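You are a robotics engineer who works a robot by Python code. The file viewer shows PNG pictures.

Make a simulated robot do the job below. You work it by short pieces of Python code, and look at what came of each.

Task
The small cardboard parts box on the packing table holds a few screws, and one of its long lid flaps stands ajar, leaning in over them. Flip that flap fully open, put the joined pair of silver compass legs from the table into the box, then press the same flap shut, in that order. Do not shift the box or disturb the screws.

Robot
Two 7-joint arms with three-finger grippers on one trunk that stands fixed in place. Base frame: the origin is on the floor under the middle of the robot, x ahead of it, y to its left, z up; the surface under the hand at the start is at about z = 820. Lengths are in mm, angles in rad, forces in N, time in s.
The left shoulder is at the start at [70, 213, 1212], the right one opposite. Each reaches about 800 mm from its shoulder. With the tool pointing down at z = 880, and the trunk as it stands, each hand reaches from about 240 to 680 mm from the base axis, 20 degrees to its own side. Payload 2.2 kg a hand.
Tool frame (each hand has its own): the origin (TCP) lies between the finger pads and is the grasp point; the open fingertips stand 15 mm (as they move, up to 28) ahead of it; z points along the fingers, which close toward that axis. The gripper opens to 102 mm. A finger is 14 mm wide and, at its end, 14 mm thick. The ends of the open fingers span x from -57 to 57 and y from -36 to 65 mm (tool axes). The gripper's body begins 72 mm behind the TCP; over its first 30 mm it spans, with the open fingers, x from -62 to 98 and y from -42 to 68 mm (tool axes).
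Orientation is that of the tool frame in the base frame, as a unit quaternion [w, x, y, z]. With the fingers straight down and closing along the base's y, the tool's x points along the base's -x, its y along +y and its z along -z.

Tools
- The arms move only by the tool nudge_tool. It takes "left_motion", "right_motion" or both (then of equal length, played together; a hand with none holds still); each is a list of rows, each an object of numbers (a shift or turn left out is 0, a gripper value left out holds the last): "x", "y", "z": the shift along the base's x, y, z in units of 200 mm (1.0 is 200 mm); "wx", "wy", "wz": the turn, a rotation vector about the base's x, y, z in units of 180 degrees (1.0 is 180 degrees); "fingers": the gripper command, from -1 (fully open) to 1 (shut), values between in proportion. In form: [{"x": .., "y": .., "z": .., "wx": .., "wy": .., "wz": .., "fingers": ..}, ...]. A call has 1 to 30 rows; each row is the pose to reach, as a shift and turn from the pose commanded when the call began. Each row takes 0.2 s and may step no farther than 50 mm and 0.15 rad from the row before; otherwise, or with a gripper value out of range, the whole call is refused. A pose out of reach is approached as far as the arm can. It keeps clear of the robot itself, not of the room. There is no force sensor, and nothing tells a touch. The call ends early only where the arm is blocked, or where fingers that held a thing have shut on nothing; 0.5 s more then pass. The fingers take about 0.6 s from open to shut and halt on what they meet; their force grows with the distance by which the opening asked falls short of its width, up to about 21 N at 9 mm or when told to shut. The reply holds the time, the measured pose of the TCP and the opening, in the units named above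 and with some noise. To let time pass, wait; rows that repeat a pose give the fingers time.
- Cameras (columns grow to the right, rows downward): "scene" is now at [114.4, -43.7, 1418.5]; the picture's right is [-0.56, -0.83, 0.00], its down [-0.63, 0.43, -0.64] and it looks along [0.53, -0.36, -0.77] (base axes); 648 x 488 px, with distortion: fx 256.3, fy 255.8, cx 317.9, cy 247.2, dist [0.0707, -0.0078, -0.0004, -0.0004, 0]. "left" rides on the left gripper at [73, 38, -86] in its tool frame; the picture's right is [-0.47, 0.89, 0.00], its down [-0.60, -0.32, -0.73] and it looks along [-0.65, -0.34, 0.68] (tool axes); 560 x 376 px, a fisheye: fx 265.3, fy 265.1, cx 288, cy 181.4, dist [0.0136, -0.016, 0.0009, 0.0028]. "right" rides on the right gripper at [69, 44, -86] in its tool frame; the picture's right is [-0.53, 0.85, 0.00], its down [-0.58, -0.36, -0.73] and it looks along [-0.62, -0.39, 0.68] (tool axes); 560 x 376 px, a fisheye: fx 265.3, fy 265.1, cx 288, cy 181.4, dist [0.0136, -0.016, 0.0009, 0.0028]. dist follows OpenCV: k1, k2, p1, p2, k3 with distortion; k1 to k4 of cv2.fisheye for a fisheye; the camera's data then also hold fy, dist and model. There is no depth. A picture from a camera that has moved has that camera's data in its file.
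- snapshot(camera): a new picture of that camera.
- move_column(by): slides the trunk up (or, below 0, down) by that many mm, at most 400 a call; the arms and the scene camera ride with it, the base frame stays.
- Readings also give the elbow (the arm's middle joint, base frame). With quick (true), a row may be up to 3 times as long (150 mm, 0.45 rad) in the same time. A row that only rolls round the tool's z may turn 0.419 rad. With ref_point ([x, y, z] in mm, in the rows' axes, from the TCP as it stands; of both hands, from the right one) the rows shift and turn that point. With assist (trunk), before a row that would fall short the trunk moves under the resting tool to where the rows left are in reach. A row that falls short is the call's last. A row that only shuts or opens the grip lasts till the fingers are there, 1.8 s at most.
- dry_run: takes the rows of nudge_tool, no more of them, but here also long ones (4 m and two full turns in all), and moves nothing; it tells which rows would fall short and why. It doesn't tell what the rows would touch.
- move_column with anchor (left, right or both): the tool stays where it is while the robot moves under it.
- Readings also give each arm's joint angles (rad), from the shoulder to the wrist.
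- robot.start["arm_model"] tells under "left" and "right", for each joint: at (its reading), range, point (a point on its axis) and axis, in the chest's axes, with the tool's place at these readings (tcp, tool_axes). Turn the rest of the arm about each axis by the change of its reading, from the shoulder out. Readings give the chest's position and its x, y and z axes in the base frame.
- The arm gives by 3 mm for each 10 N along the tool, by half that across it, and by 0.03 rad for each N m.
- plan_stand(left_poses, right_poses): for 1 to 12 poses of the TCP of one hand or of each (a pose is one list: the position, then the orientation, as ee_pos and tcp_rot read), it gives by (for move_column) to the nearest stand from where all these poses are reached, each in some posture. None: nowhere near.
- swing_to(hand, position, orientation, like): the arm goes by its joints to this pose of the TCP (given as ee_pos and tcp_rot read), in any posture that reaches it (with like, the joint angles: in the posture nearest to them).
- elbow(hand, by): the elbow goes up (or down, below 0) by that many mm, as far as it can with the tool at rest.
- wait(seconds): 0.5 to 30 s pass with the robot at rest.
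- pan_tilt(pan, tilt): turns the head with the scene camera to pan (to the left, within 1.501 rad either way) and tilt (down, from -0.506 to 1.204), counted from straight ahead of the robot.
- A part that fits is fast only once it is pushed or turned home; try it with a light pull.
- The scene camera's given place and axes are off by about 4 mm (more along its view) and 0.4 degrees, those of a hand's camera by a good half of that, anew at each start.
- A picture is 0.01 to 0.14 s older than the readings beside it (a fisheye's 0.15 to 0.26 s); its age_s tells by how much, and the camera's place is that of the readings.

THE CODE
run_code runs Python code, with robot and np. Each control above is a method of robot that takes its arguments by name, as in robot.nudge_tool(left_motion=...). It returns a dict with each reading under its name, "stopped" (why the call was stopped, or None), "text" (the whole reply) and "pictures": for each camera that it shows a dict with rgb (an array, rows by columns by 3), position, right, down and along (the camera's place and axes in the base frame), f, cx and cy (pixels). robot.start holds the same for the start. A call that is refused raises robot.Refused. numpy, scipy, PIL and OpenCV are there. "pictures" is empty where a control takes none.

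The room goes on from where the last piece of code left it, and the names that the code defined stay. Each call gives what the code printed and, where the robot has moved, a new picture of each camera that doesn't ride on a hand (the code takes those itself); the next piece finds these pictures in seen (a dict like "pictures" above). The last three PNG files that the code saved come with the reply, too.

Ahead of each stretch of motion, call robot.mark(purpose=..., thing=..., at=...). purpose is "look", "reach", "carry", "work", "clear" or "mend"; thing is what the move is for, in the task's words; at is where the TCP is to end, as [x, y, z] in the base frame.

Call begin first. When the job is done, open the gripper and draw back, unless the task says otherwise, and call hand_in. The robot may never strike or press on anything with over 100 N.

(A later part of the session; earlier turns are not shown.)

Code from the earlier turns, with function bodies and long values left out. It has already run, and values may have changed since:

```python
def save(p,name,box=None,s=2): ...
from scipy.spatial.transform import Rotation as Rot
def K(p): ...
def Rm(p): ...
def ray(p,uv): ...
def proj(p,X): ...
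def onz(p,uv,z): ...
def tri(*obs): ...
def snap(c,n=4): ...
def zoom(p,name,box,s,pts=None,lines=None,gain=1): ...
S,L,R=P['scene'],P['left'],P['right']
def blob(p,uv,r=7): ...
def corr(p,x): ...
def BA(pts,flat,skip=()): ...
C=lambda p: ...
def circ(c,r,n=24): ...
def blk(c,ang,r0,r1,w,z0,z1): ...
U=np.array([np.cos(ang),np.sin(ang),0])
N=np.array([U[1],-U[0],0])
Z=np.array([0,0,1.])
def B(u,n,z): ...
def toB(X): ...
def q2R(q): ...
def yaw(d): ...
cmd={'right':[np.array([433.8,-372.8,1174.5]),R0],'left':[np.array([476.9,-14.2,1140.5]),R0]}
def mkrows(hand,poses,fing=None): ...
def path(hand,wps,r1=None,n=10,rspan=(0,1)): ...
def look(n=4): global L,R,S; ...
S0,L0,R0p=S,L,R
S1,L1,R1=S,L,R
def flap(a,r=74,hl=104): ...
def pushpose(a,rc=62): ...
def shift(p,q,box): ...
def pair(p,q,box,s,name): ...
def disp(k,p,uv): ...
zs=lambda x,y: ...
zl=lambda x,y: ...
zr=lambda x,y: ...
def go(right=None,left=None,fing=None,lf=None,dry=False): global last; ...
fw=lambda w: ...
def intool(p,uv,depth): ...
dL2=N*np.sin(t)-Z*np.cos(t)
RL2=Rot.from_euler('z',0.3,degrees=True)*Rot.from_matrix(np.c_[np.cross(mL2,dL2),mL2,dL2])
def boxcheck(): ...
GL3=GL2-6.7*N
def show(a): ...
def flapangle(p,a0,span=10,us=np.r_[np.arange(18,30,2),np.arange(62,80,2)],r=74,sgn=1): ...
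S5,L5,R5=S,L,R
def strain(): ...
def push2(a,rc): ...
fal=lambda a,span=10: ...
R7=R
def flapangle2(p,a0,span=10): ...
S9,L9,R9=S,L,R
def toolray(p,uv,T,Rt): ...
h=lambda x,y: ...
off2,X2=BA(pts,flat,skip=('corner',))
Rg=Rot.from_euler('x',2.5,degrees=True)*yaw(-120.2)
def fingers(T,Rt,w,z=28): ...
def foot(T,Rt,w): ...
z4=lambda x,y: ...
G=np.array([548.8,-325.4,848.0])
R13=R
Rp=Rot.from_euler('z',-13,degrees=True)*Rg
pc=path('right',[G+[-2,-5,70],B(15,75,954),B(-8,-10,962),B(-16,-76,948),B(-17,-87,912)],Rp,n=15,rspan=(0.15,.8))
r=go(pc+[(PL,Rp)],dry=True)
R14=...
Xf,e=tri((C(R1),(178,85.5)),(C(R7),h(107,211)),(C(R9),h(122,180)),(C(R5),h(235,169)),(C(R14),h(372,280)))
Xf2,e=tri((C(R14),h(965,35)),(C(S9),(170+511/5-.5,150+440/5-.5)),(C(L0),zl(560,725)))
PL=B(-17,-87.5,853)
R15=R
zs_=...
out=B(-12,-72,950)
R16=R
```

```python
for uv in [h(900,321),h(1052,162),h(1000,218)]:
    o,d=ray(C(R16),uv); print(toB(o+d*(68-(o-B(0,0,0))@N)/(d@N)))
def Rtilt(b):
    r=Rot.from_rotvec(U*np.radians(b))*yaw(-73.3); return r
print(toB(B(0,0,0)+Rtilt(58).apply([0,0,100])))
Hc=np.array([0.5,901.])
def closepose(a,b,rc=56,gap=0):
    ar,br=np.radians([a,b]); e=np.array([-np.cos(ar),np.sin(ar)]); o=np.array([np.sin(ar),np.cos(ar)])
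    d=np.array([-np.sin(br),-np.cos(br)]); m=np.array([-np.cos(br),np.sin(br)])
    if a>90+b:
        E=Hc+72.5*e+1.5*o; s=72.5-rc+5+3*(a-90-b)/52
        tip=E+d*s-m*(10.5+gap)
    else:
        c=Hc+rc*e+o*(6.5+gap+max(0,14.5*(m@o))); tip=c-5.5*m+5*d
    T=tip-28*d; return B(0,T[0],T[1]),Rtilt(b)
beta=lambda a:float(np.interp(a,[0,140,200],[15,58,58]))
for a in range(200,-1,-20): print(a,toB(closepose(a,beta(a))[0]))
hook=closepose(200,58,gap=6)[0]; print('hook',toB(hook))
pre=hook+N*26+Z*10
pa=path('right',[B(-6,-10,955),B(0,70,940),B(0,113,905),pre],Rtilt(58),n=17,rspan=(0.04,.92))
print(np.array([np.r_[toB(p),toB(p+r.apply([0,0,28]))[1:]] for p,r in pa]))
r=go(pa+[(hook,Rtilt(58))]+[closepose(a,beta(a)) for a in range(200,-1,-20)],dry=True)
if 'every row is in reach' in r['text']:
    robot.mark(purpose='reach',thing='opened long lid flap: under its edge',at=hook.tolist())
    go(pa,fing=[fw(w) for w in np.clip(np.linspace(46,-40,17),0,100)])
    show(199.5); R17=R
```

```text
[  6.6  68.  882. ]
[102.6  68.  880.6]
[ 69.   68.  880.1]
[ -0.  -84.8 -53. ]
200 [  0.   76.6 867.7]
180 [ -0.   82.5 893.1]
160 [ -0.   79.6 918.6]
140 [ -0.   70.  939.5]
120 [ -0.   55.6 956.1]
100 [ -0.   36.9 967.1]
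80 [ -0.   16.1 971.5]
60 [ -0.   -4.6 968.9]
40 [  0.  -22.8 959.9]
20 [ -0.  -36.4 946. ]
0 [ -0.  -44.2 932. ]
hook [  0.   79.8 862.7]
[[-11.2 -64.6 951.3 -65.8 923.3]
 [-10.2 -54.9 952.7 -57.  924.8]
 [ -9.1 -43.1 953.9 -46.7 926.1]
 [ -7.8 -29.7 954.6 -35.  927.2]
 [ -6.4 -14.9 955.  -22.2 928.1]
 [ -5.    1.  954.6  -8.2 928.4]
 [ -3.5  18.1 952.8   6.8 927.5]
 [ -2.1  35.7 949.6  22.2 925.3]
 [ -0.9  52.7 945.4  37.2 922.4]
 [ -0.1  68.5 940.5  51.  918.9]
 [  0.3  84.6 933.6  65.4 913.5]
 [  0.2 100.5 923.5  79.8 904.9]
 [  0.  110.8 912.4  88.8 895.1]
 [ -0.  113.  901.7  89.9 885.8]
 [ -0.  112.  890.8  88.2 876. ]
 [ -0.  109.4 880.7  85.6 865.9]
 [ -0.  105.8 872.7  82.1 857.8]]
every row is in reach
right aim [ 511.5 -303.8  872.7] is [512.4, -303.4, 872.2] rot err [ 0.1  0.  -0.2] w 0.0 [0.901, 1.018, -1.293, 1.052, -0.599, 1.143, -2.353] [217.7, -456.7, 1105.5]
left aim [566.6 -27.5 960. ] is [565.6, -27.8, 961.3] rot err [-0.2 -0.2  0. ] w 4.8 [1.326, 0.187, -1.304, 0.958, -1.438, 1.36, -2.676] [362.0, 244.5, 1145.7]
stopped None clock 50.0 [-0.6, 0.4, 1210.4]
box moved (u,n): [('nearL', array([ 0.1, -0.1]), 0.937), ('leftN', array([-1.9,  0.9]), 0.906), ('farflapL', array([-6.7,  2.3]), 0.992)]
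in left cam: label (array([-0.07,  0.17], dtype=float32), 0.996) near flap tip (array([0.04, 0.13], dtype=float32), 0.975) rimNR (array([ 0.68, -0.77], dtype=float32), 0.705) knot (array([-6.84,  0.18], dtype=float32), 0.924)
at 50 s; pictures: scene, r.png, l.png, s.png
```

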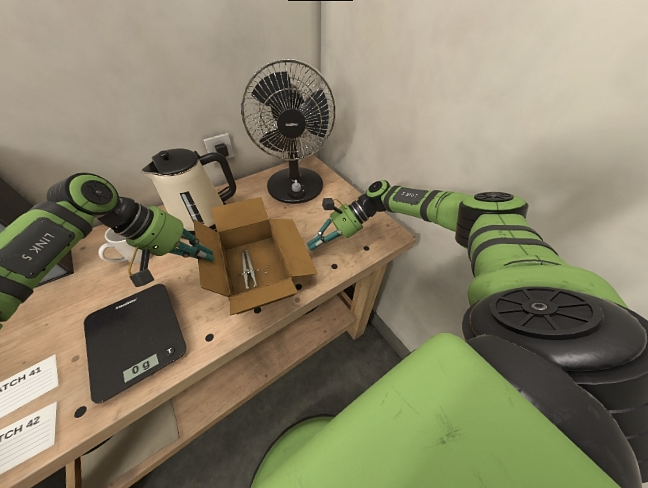

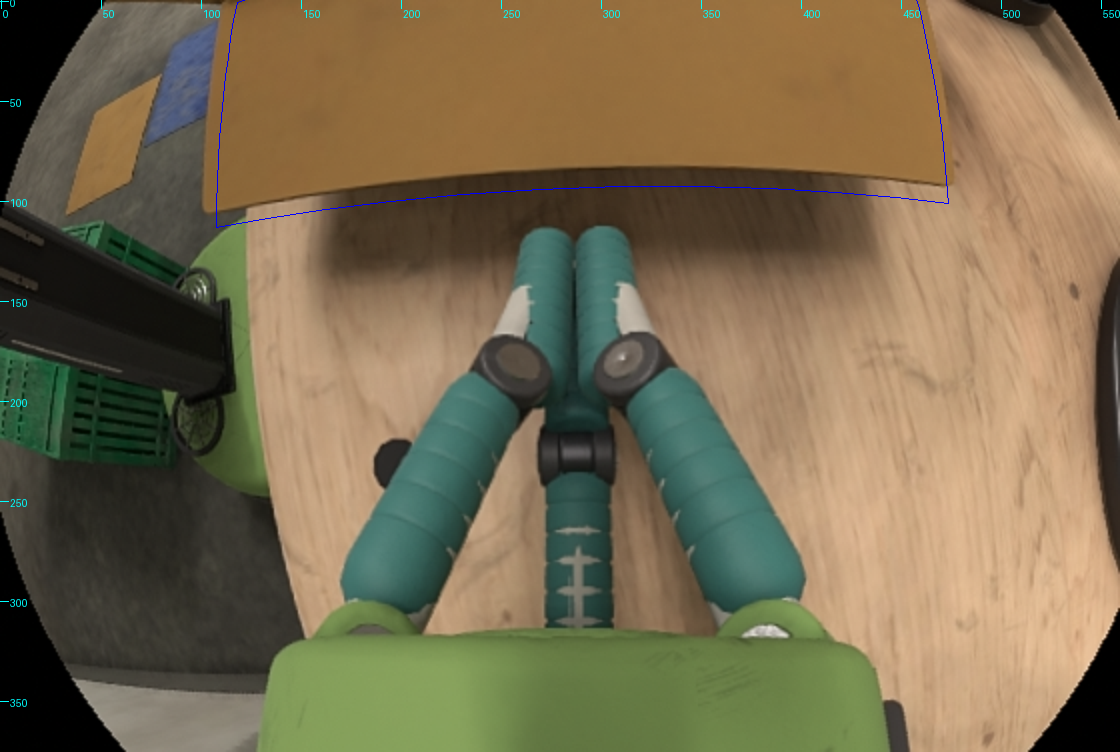

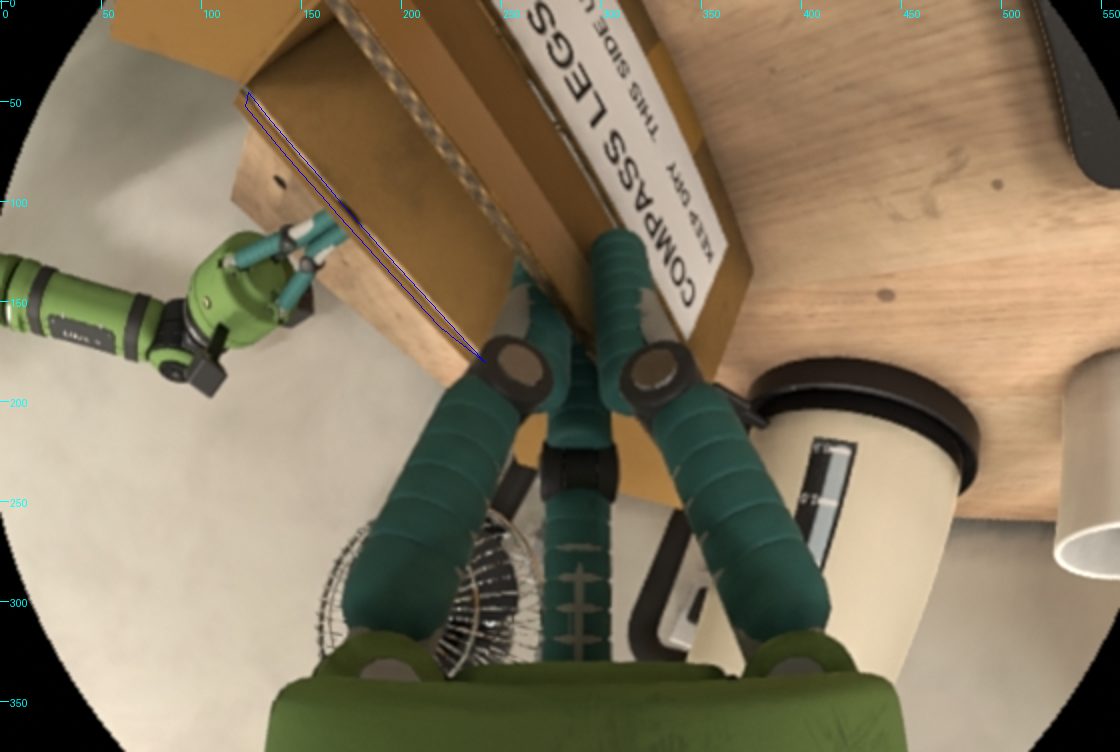

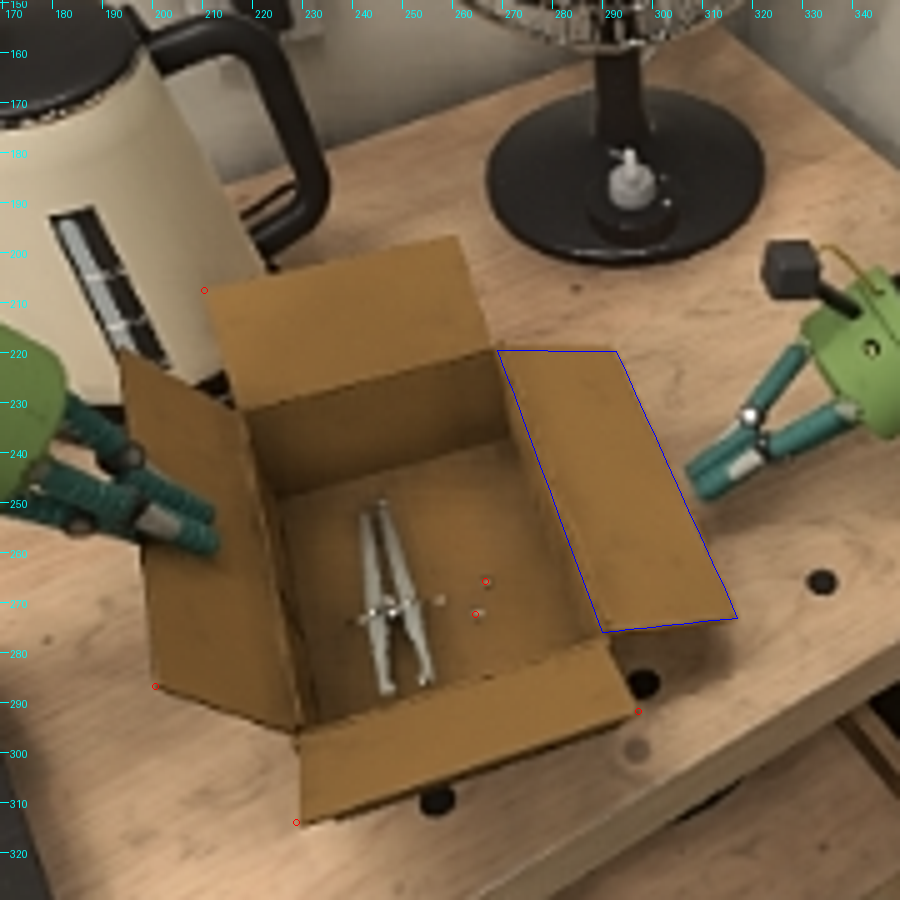

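```python
Hc=np.array([0.3,902.5]); L6=L
cp=lambda a,gap=0:closepose(a,beta(a),rc=55,gap=gap)
go(path('right',[cp(200,5)[0]],n=3))
robot.mark(purpose='work',thing='long lid flap: fold it back and press it shut',at=cp(0)[0].tolist())
go([cp(a) for a in (200,196,192)])
look(); st=strain(); err=np.linalg.norm(np.array(last['right_ee_pos'])-cmd['right'][0]); print(st,err)
a=192
if err<3 and max(np.abs(s).max() for s in st)<0.7:
    go([cp(a) for a in (187,180,172,164,156,148,140,132,125,120)]); a=120
show(a); print(strain())
```

```text
right aim [ 517.9 -276.9  864.5] is [517.2, -277.4, 863.5] rot err [-0.1 -0.1 -0.2] w 0.0 [0.895, 0.981, -1.297, 1.084, -0.62, 1.08, -2.321] [225.0, -448.8, 1101.2]
left aim [566.6 -27.5 960. ] is [565.6, -27.8, 961.3] rot err [-0.2 -0.2  0. ] w 4.8 [1.326, 0.187, -1.304, 0.958, -1.438, 1.36, -2.676] [362.0, 244.5, 1145.7]
stopped None clock 51.1 [-0.6, 0.5, 1210.4]
right aim [ 517.7 -277.6  878.6] is [517.5, -277.9, 876.7] rot err [-0.1 -0.1 -0.3] w 0.0 [0.913, 1.011, -1.295, 1.129, -0.628, 1.077, -2.286] [222.1, -453.1, 1105.8]
left aim [566.6 -27.5 960. ] is [565.6, -27.8, 961.3] rot err [-0.2 -0.2  0. ] w 4.8 [1.326, 0.187, -1.304, 0.958, -1.438, 1.36, -2.676] [362.0, 244.5, 1145.7]
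stopped None clock 52.3 [-0.6, 0.4, 1210.4]
[array([-0.05,  0.02], dtype=float32), array([-0.02, -0.01], dtype=float32), array([-0.03, -0.01], dtype=float32)] 1.9524709189859792
right aim [ 523.3 -254.2  956.8] is [524.0, -253.8, 957.0] rot err [-0.  -0.1 -0.2] w 0.0 [1.148, 1.112, -1.382, 1.414, -0.806, 1.018, -1.93] [217.4, -470.6, 1152.1]
left aim [566.6 -27.5 960. ] is [565.6, -27.9, 961.3] rot err [-0.2 -0.2  0. ] w 4.8 [1.325, 0.187, -1.304, 0.956, -1.438, 1.36, -2.677] [362.0, 244.5, 1145.7]
stopped None clock 55.0 [-0.5, 1.1, 1212.6]
box moved (u,n): [('nearL', array([ 0.1, -0.1]), 0.96), ('leftN', array([-1. ,  0.8]), 0.887), ('farflapL', array([-9.6,  0.1]), 0.991)]
in left cam: label (array([-0.15,  0.23], dtype=float32), 0.991) near flap tip (array([-0.02,  0.16], dtype=float32), 0.913) rimNR (array([-0.12,  0.41], dtype=float32), 0.888) knot (array([-6.84,  0.17], dtype=float32), 0.927)
[array([-0.09,  0.08], dtype=float32), array([0.01, 0.12], dtype=float32), array([ 0.01, -0.02], dtype=float32)]
at 55 s; pictures: scene, r.png, l.png, s.png
```

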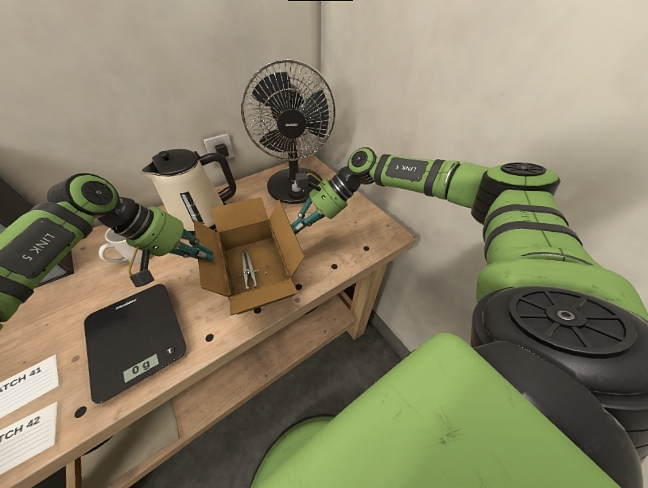

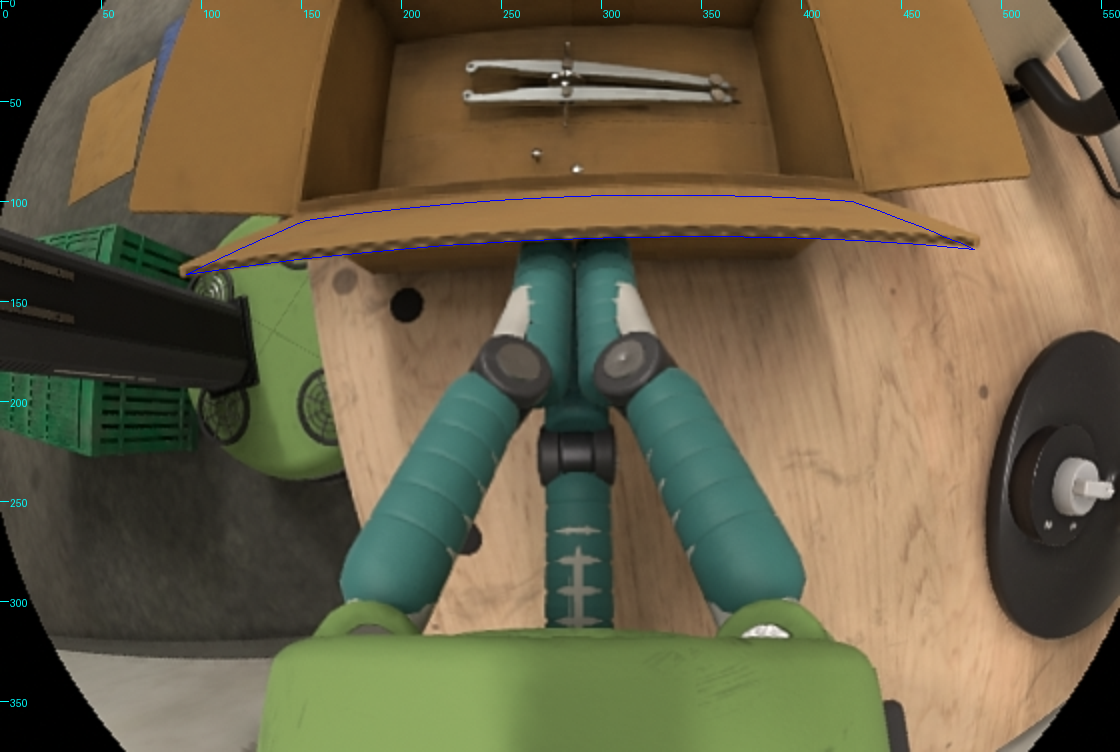

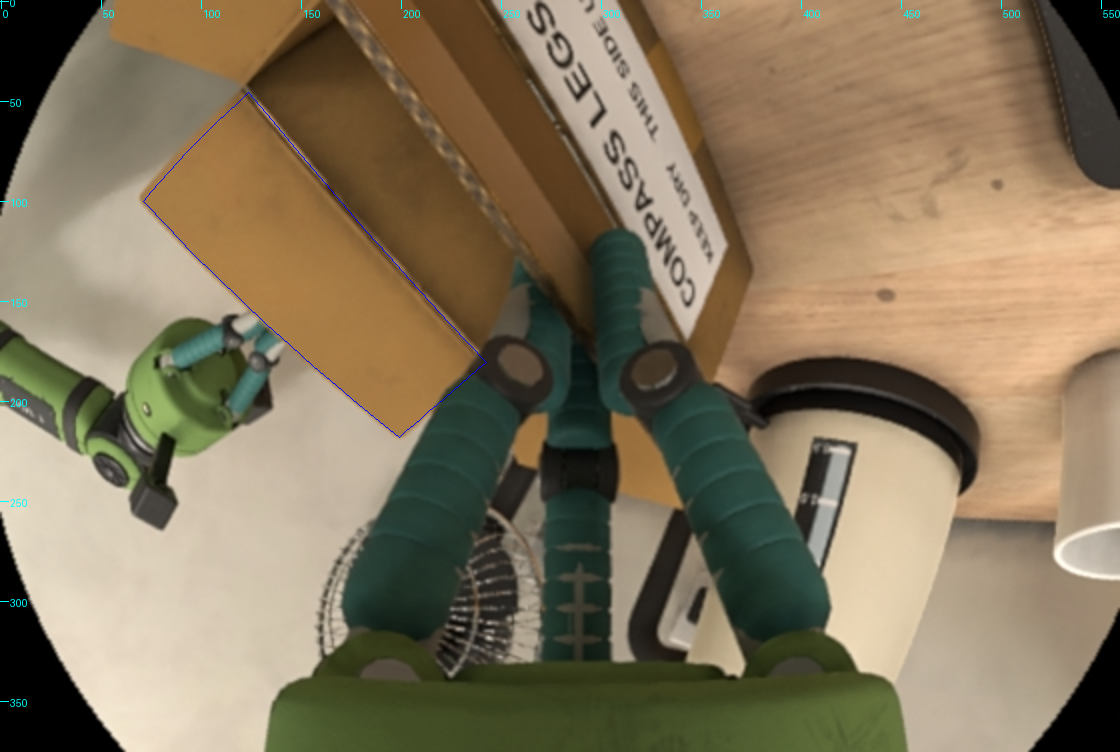

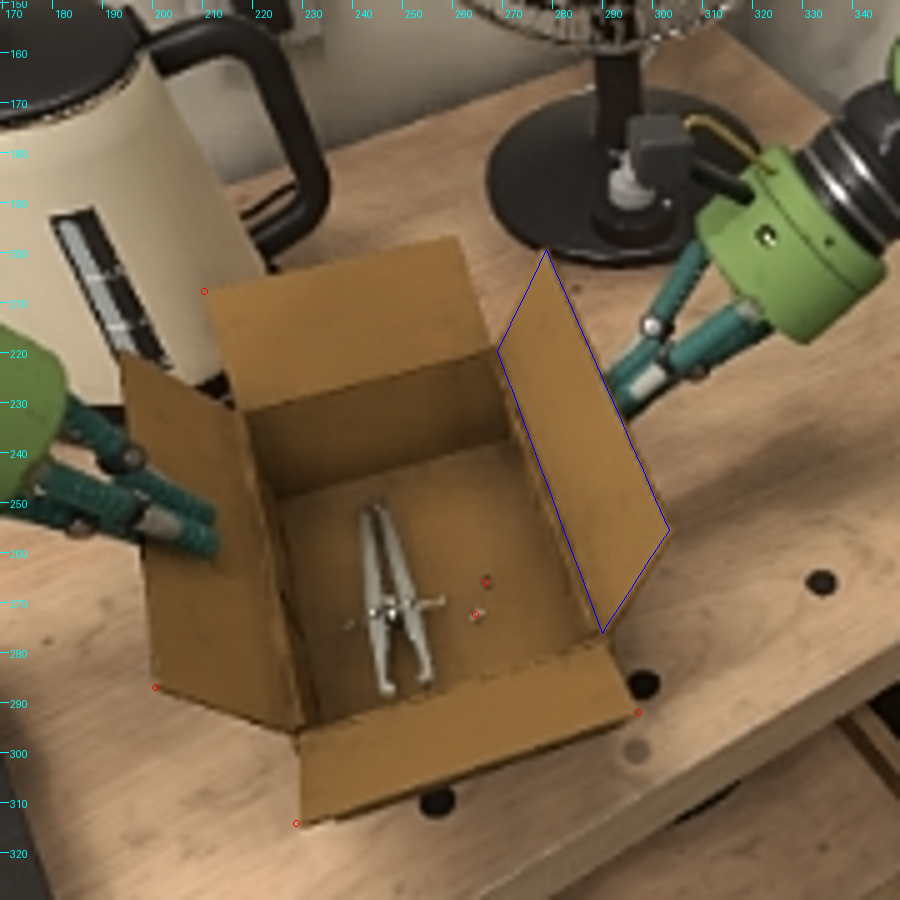

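```python
go([cp(a) for a in (115,108,100,91,82,73,64,55,46,38,30,23,17,12,9)])
H=B(0,0.3,903.5)
_flap=flap
flap=lambda a,r=71,hl=106:_flap(a,r,hl)
show(9); print(strain())
```

```text
right aim [ 545.2 -161.5  939.9] is [545.0, -161.9, 939.8] rot err [ 0.  -0.2  0.2] w 0.0 [1.473, 0.735, -1.651, 1.489, -1.449, 1.162, -1.155] [309.4, -392.8, 1185.9]
left aim [566.6 -27.5 960. ] is [565.6, -27.9, 961.3] rot err [-0.2 -0.2  0. ] w 4.8 [1.325, 0.185, -1.304, 0.956, -1.438, 1.36, -2.677] [362.0, 244.5, 1145.7]
stopped None clock 58.5 [-0.5, 1.3, 1212.6]
box moved (u,n): [('nearL', array([ 0. , -0.1]), 0.957), ('leftN', array([-1.9,  1.1]), 0.924), ('farflapL', array([-23.3,   3.8]), 0.953)]
in left cam: label (array([-0.05,  0.18], dtype=float32), 0.997) near flap tip (array([0.09, 0.05], dtype=float32), 0.993) rimNR fail knot (array([-6.69,  0.2 ], dtype=float32), 0.899)
[array([ 0.02, -0.02], dtype=float32), array([ 0.16, -0.32], dtype=float32), array([0.09, 0.03], dtype=float32)]
at 58 s; pictures: scene, r.png, l.png, s.png
```

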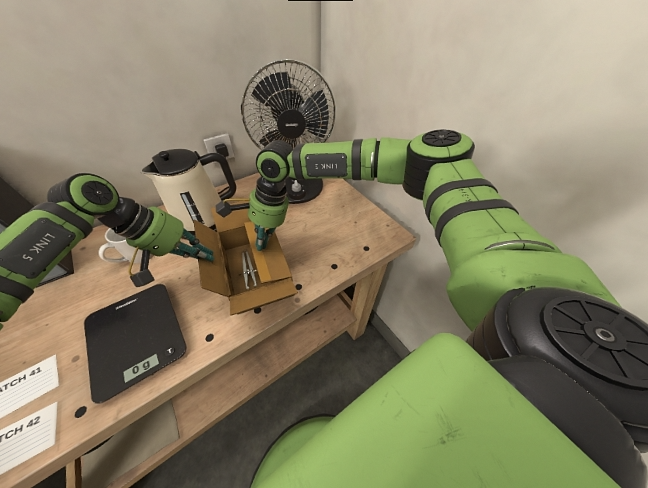

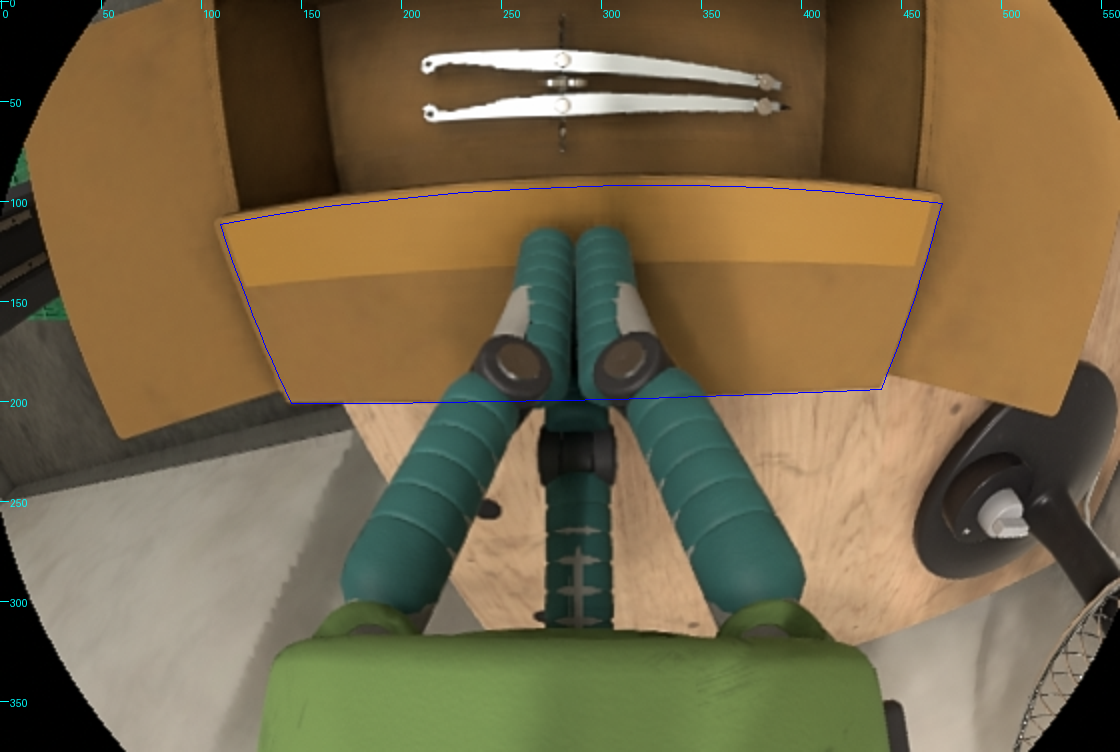

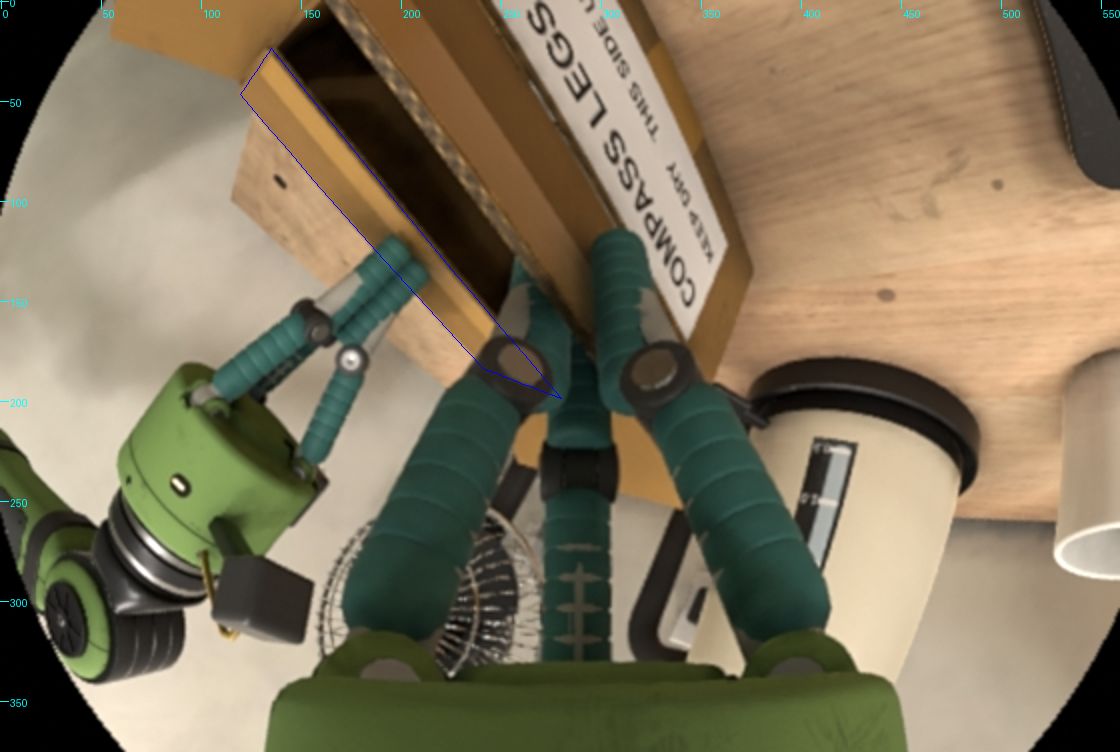

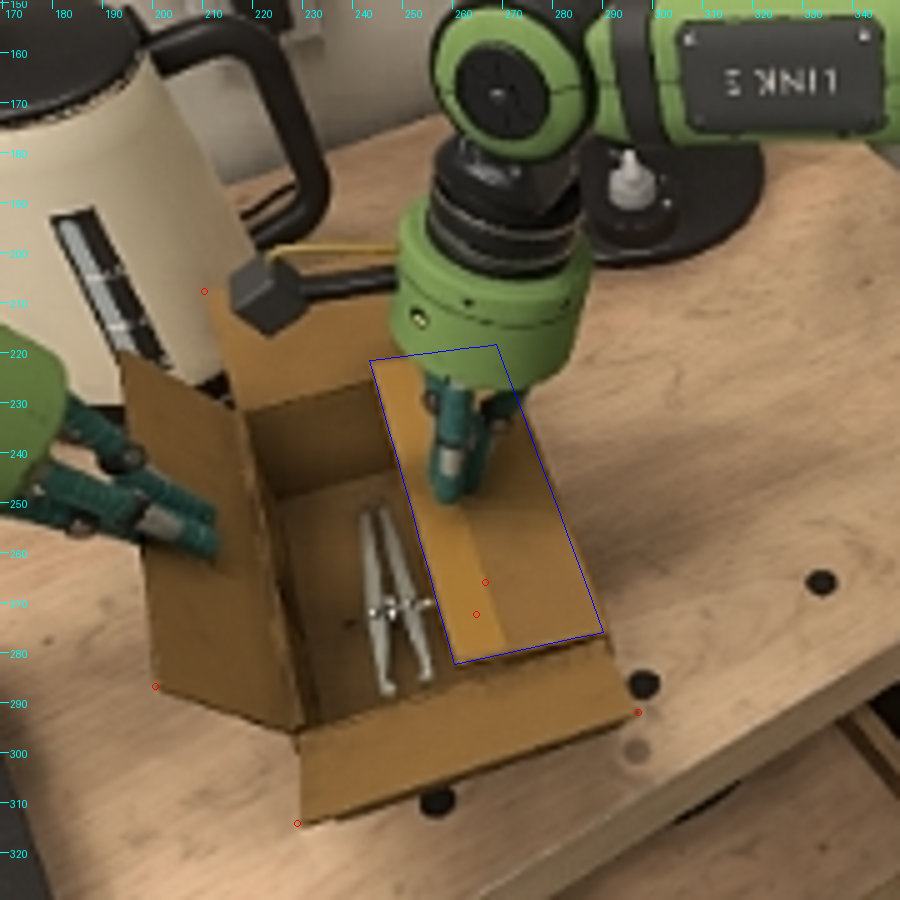

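```python
L18=L
go([cp(a) for a in (5,1,-1.5)])
show(0); print(strain()); L19=L;R19=R
def edgeang(p):
    # dark lower edge of the flap in the left camera
    return flapangle(p,3,14,us=np.arange(-80,-30,3),r=72.5,sgn=1)
print(edgeang(L18),edgeang(L))
zoom(C(L),'l.png',(95,0,275,180),6,lines=flap(0))
```

```text
right aim [ 545.9 -158.6  932.5] is [545.5, -158.6, 932.2] rot err [-0.1 -0.   0.1] w 0.0 [1.478, 0.696, -1.674, 1.468, -1.477, 1.187, -1.126] [318.8, -387.6, 1184.9]
left aim [566.6 -27.5 960. ] is [565.5, -27.9, 961.2] rot err [-0.2 -0.2  0. ] w 4.8 [1.325, 0.185, -1.304, 0.956, -1.438, 1.36, -2.677] [362.0, 244.5, 1145.7]
stopped None clock 59.4 [-0.5, 1.4, 1212.6]
box moved (u,n): [('nearL', array([-0.1, -0.2]), 0.962), ('leftN', array([-1.1,  0.7]), 0.956), ('farflapL', array([-10.1,   2.1]), 0.953)]
in left cam: label (array([-0.06,  0.16], dtype=float32), 0.996) near flap tip (array([0.08, 0.05], dtype=float32), 0.996) rimNR (array([ 6.22, 14.2 ], dtype=float32), 0.757) knot (array([-6.7 ,  0.21], dtype=float32), 0.899)
[array([ 0.01, -0.03], dtype=float32), array([ 0.2 , -0.55], dtype=float32), array([0.1 , 0.03], dtype=float32)]
(np.float64(9.1), 3.29) (np.float64(-0.5), 2.9)
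at 59 s; pictures: scene, r.png, s.png, l.png
```

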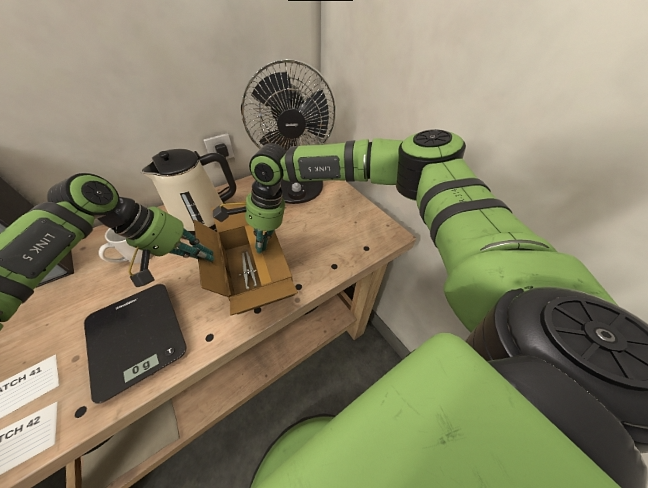

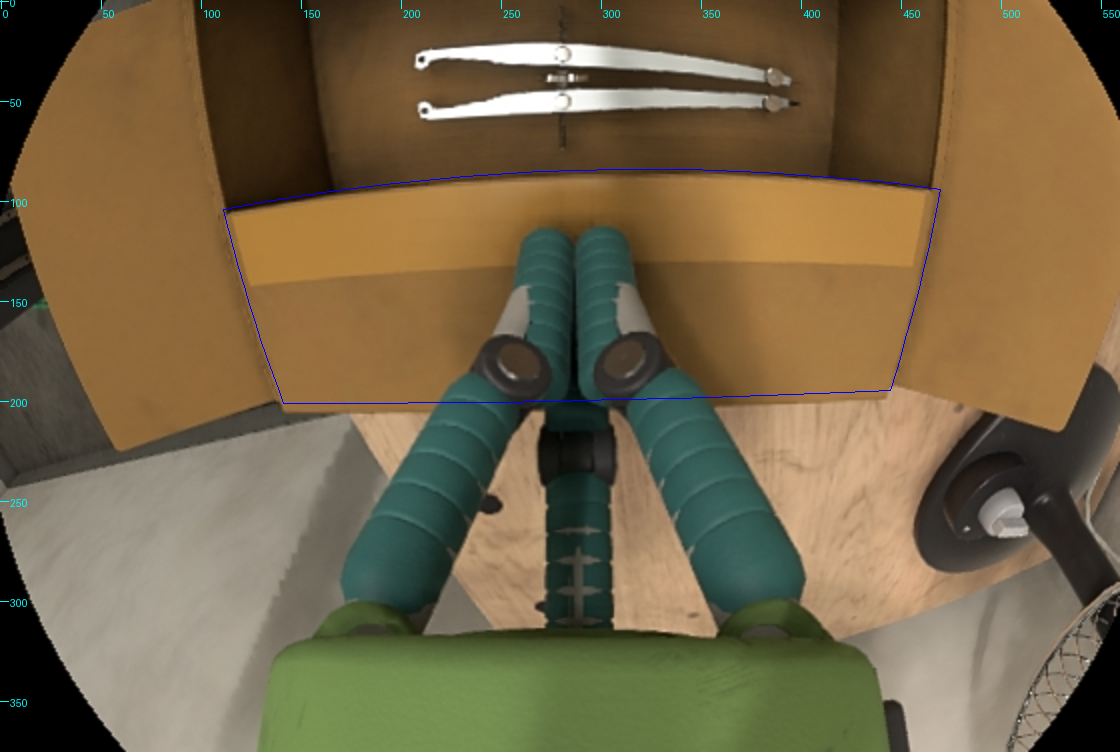

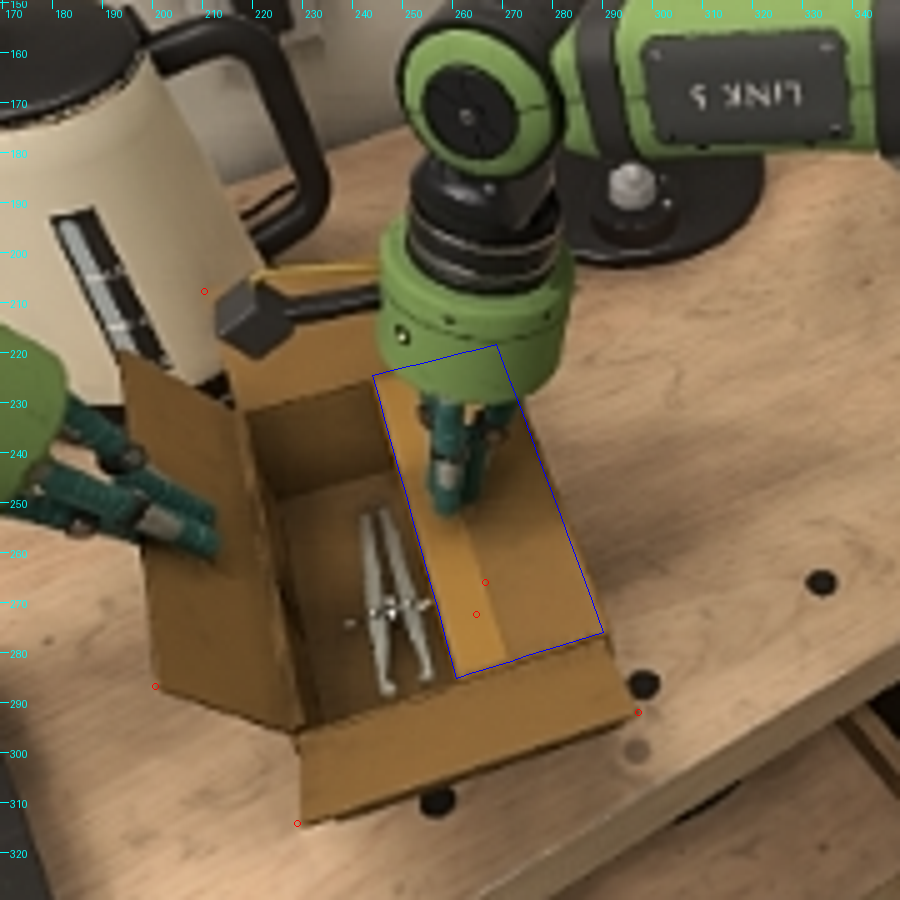

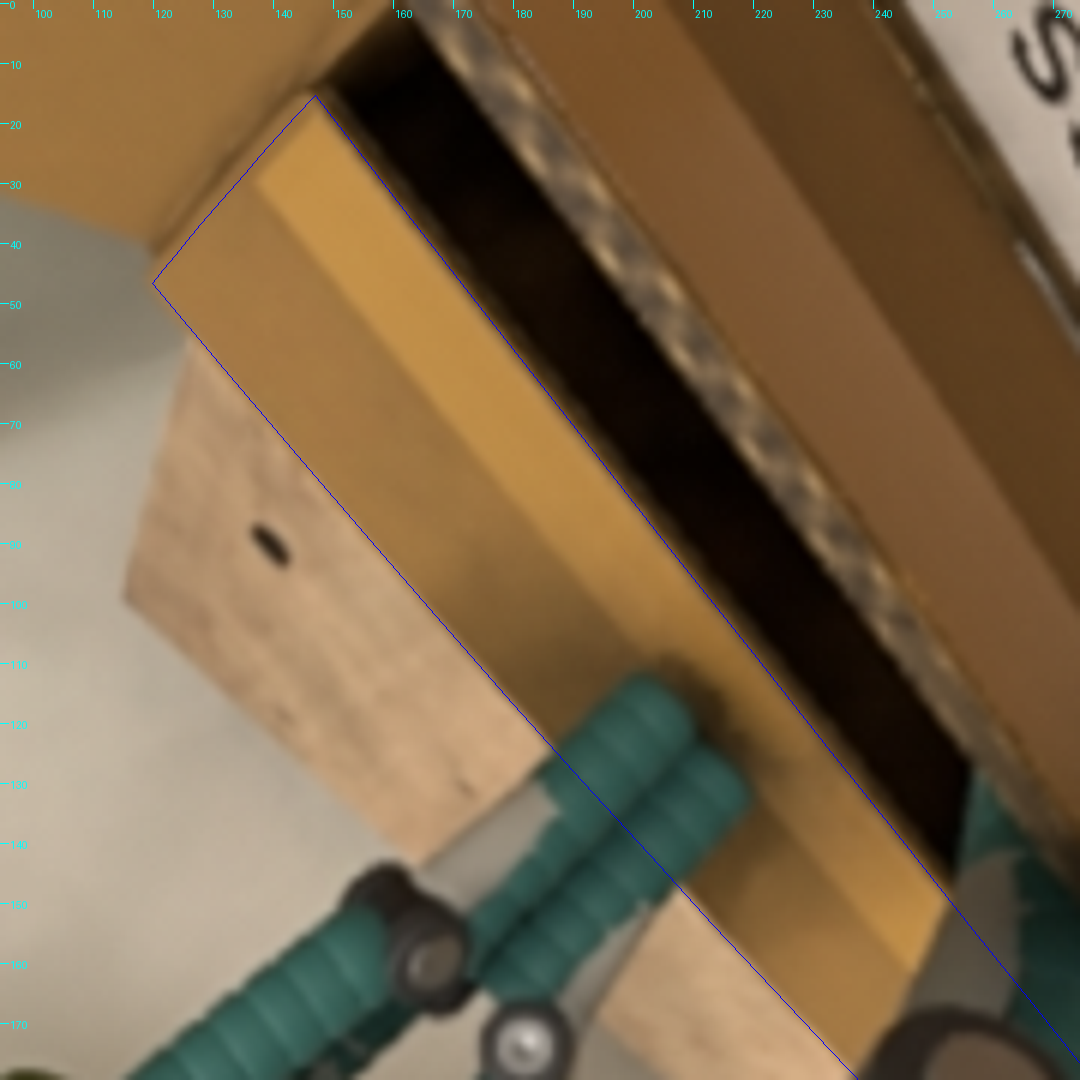

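```python
p,r_=cmd['right']
go([(p-Z*2,r_)])
look(); print(edgeang(L), strain()); L20=L
print('flap shift in left cam',shift(L19,L,(135,10,185,60)))
```

```text
right aim [ 545.9 -158.6  930.5] is [545.7, -158.8, 929.7] rot err [-0.1 -0.   0.1] w 0.0 [1.475, 0.695, -1.676, 1.466, -1.48, 1.182, -1.126] [316.8, -383.5, 1184.5]
left aim [566.6 -27.5 960. ] is [565.5, -27.9, 961.3] rot err [-0.2 -0.2  0. ] w 4.8 [1.325, 0.185, -1.304, 0.956, -1.438, 1.36, -2.677] [362.0, 244.5, 1145.7]
stopped None clock 60.1 [-0.5, 1.3, 1212.6]
(np.float64(-4.8), 2.72) [array([ 0., -0.], dtype=float32), array([ 0.22, -0.54], dtype=float32), array([0.08, 0.01], dtype=float32)]
flap shift in left cam (array([ 1.54, -3.83], dtype=float32), 0.89)
at 60 s; pictures: scene
```

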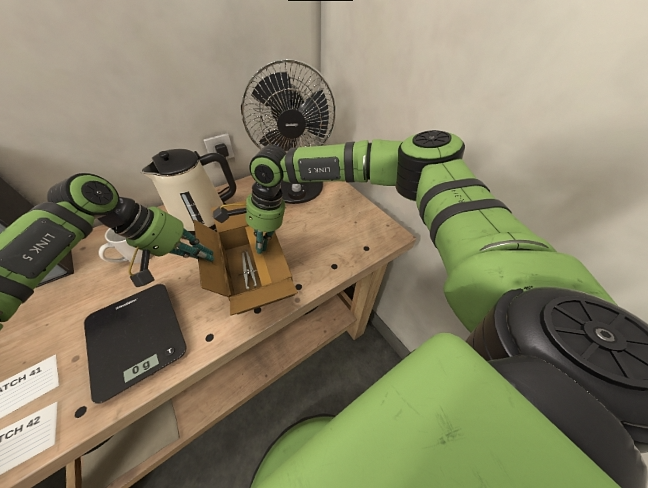

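```python
pair(L19,L20,(105,0,175,70),9,'l.png')
pair(L5,L18,(105,0,175,70),9,'r.png')
zoom(C(S),'s.png',(215,255,305,320),11)
```

```text
at 60 s; pictures: b.png, r.png, s.png
```

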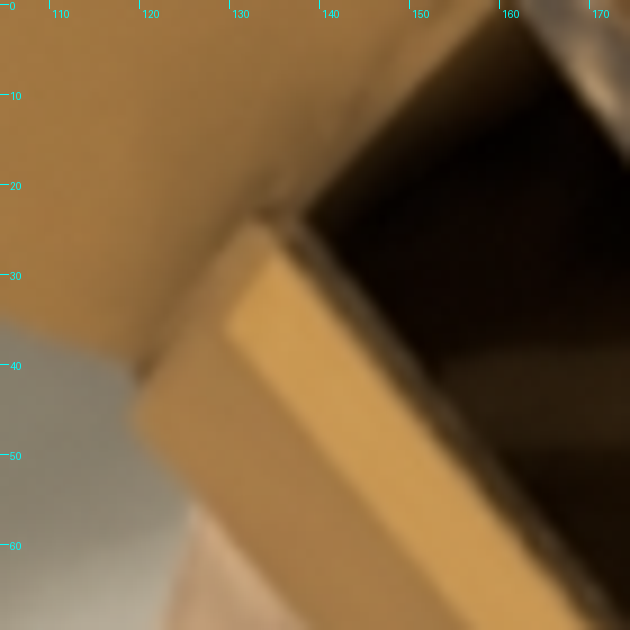

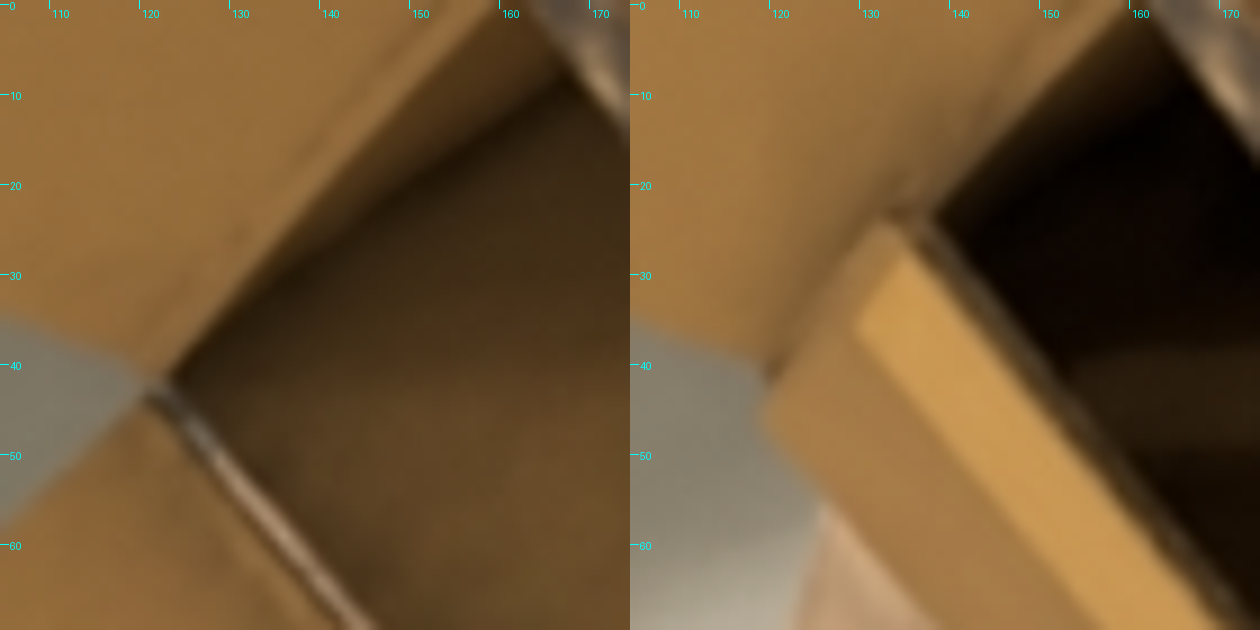

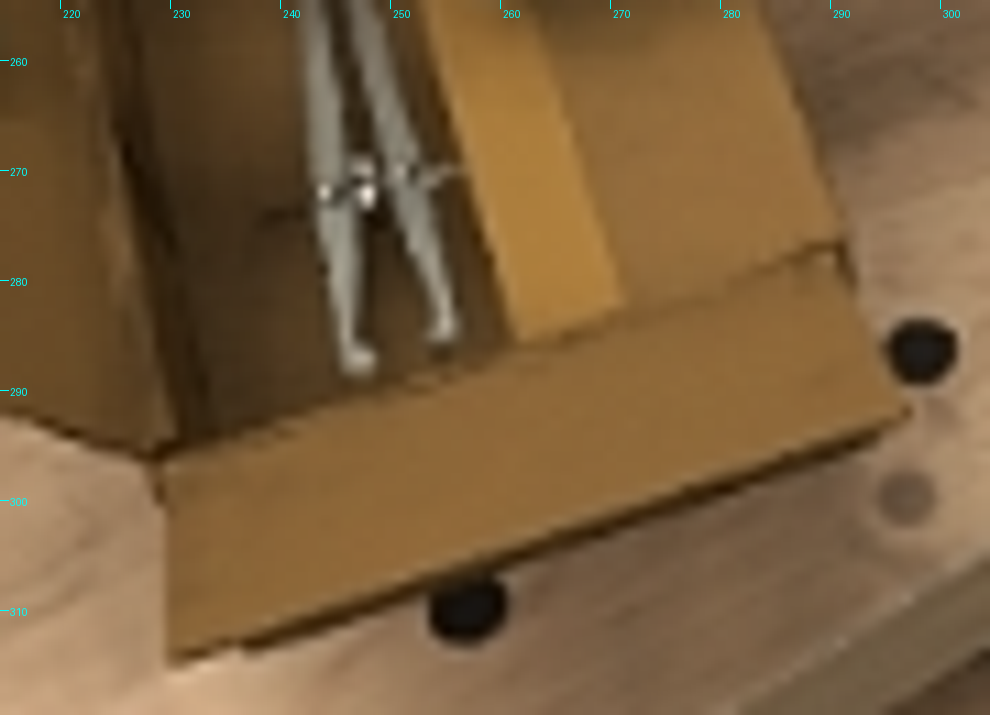

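View /workdir/runs/start0/l.png

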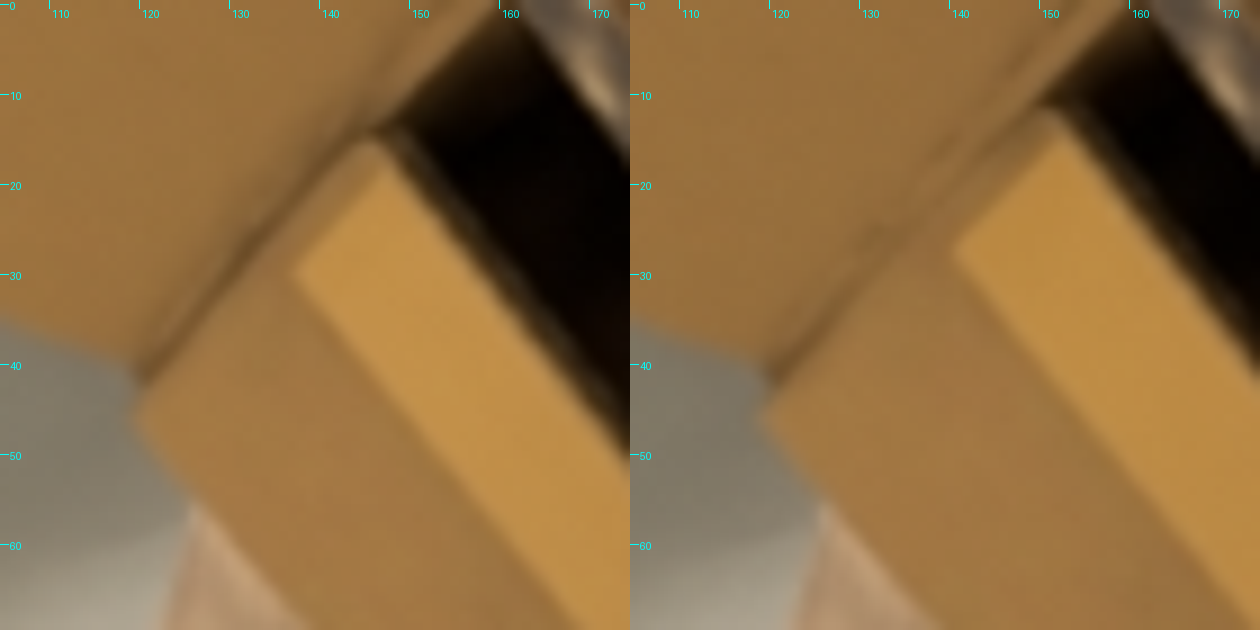

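```python
p,r_=cmd['right']; endR=B(-60,50,1060)
endL=GL3-130*dL2+np.array([-35,8,0])
robot.mark(purpose='clear',thing='shut lid flap and cardboard parts box',at=endR.tolist())
go(path('right',[p+Z*25+N*6],n=4),left=[(GL3,RL2)]*4,lf=[fw(w) for w in (16,28,40,44)])
print('left width',last['left_width'])
assert last['left_width']>30
go(path('right',[endR],n=10),left=path('left',[GL3-30*dL2,GL3-60*dL2,endL],n=10),fing=list(np.linspace(.8,-1,10)),lf=[fw(w) for w in (46,50,56,66,78,90,100,100,100,100)])
look(); boxcheck()
ls=flap(0)
zoom(C(R),'r.png',(0,0,560,376),2,lines=ls)
zoom(C(L),'l.png',(0,0,560,376),2,pts=[X2[k] for k in ('nearL','nearR','leftN','leftF','farflapL','farflapR','screw1','screw2')])
zoom(C(S),'s.png',(170,170,340,330),6,pts=[X2[k] for k in ('nearL','nearR','leftN','leftF','farflapL','farflapR')])
```

```text
right aim [ 544.5 -164.4  955.5] is [545.1, -164.7, 954.2] rot err [-0.1  0.1  0.1] w 0.0 [1.515, 0.719, -1.655, 1.489, -1.457, 1.232, -1.124] [311.6, -390.9, 1197.1]
left aim [566.6 -27.5 960. ] is [566.1, -26.6, 960.9] rot err [-0.2 -0.1 -0. ] w 43.1 [1.323, 0.185, -1.304, 0.955, -1.438, 1.358, -2.679] [362.0, 244.5, 1145.7]
stopped None clock 61.4 [-0.1, 1.2, 1212.6]
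left width 43.1
right aim [ 465.9 -235.9 1060. ] is [465.1, -236.6, 1059.6] rot err [-0.1 -0.   0. ] w 100.3 [1.723, 1.077, -1.588, 1.857, -1.333, 1.44, -1.08] [237.7, -466.3, 1237.5]
left aim [ 546.3   42.6 1073.2] is [546.9, 43.1, 1074.7] rot err [0.  0.2 0.1] w 99.6 [1.473, 0.426, -1.223, 1.234, -1.326, 1.546, -2.546] [356.3, 312.8, 1192.6]
stopped None clock 64.0 [0.8, 0.1, 1213.0]
box moved (u,n): [('nearL', array([ 0.2, -0.2]), 0.931), ('leftN', array([-0.5,  0. ]), 0.968), ('farflapL', array([-6.4,  1.4]), 0.991)]
at 64 s; pictures: scene, r.png, l.png, s.png
```

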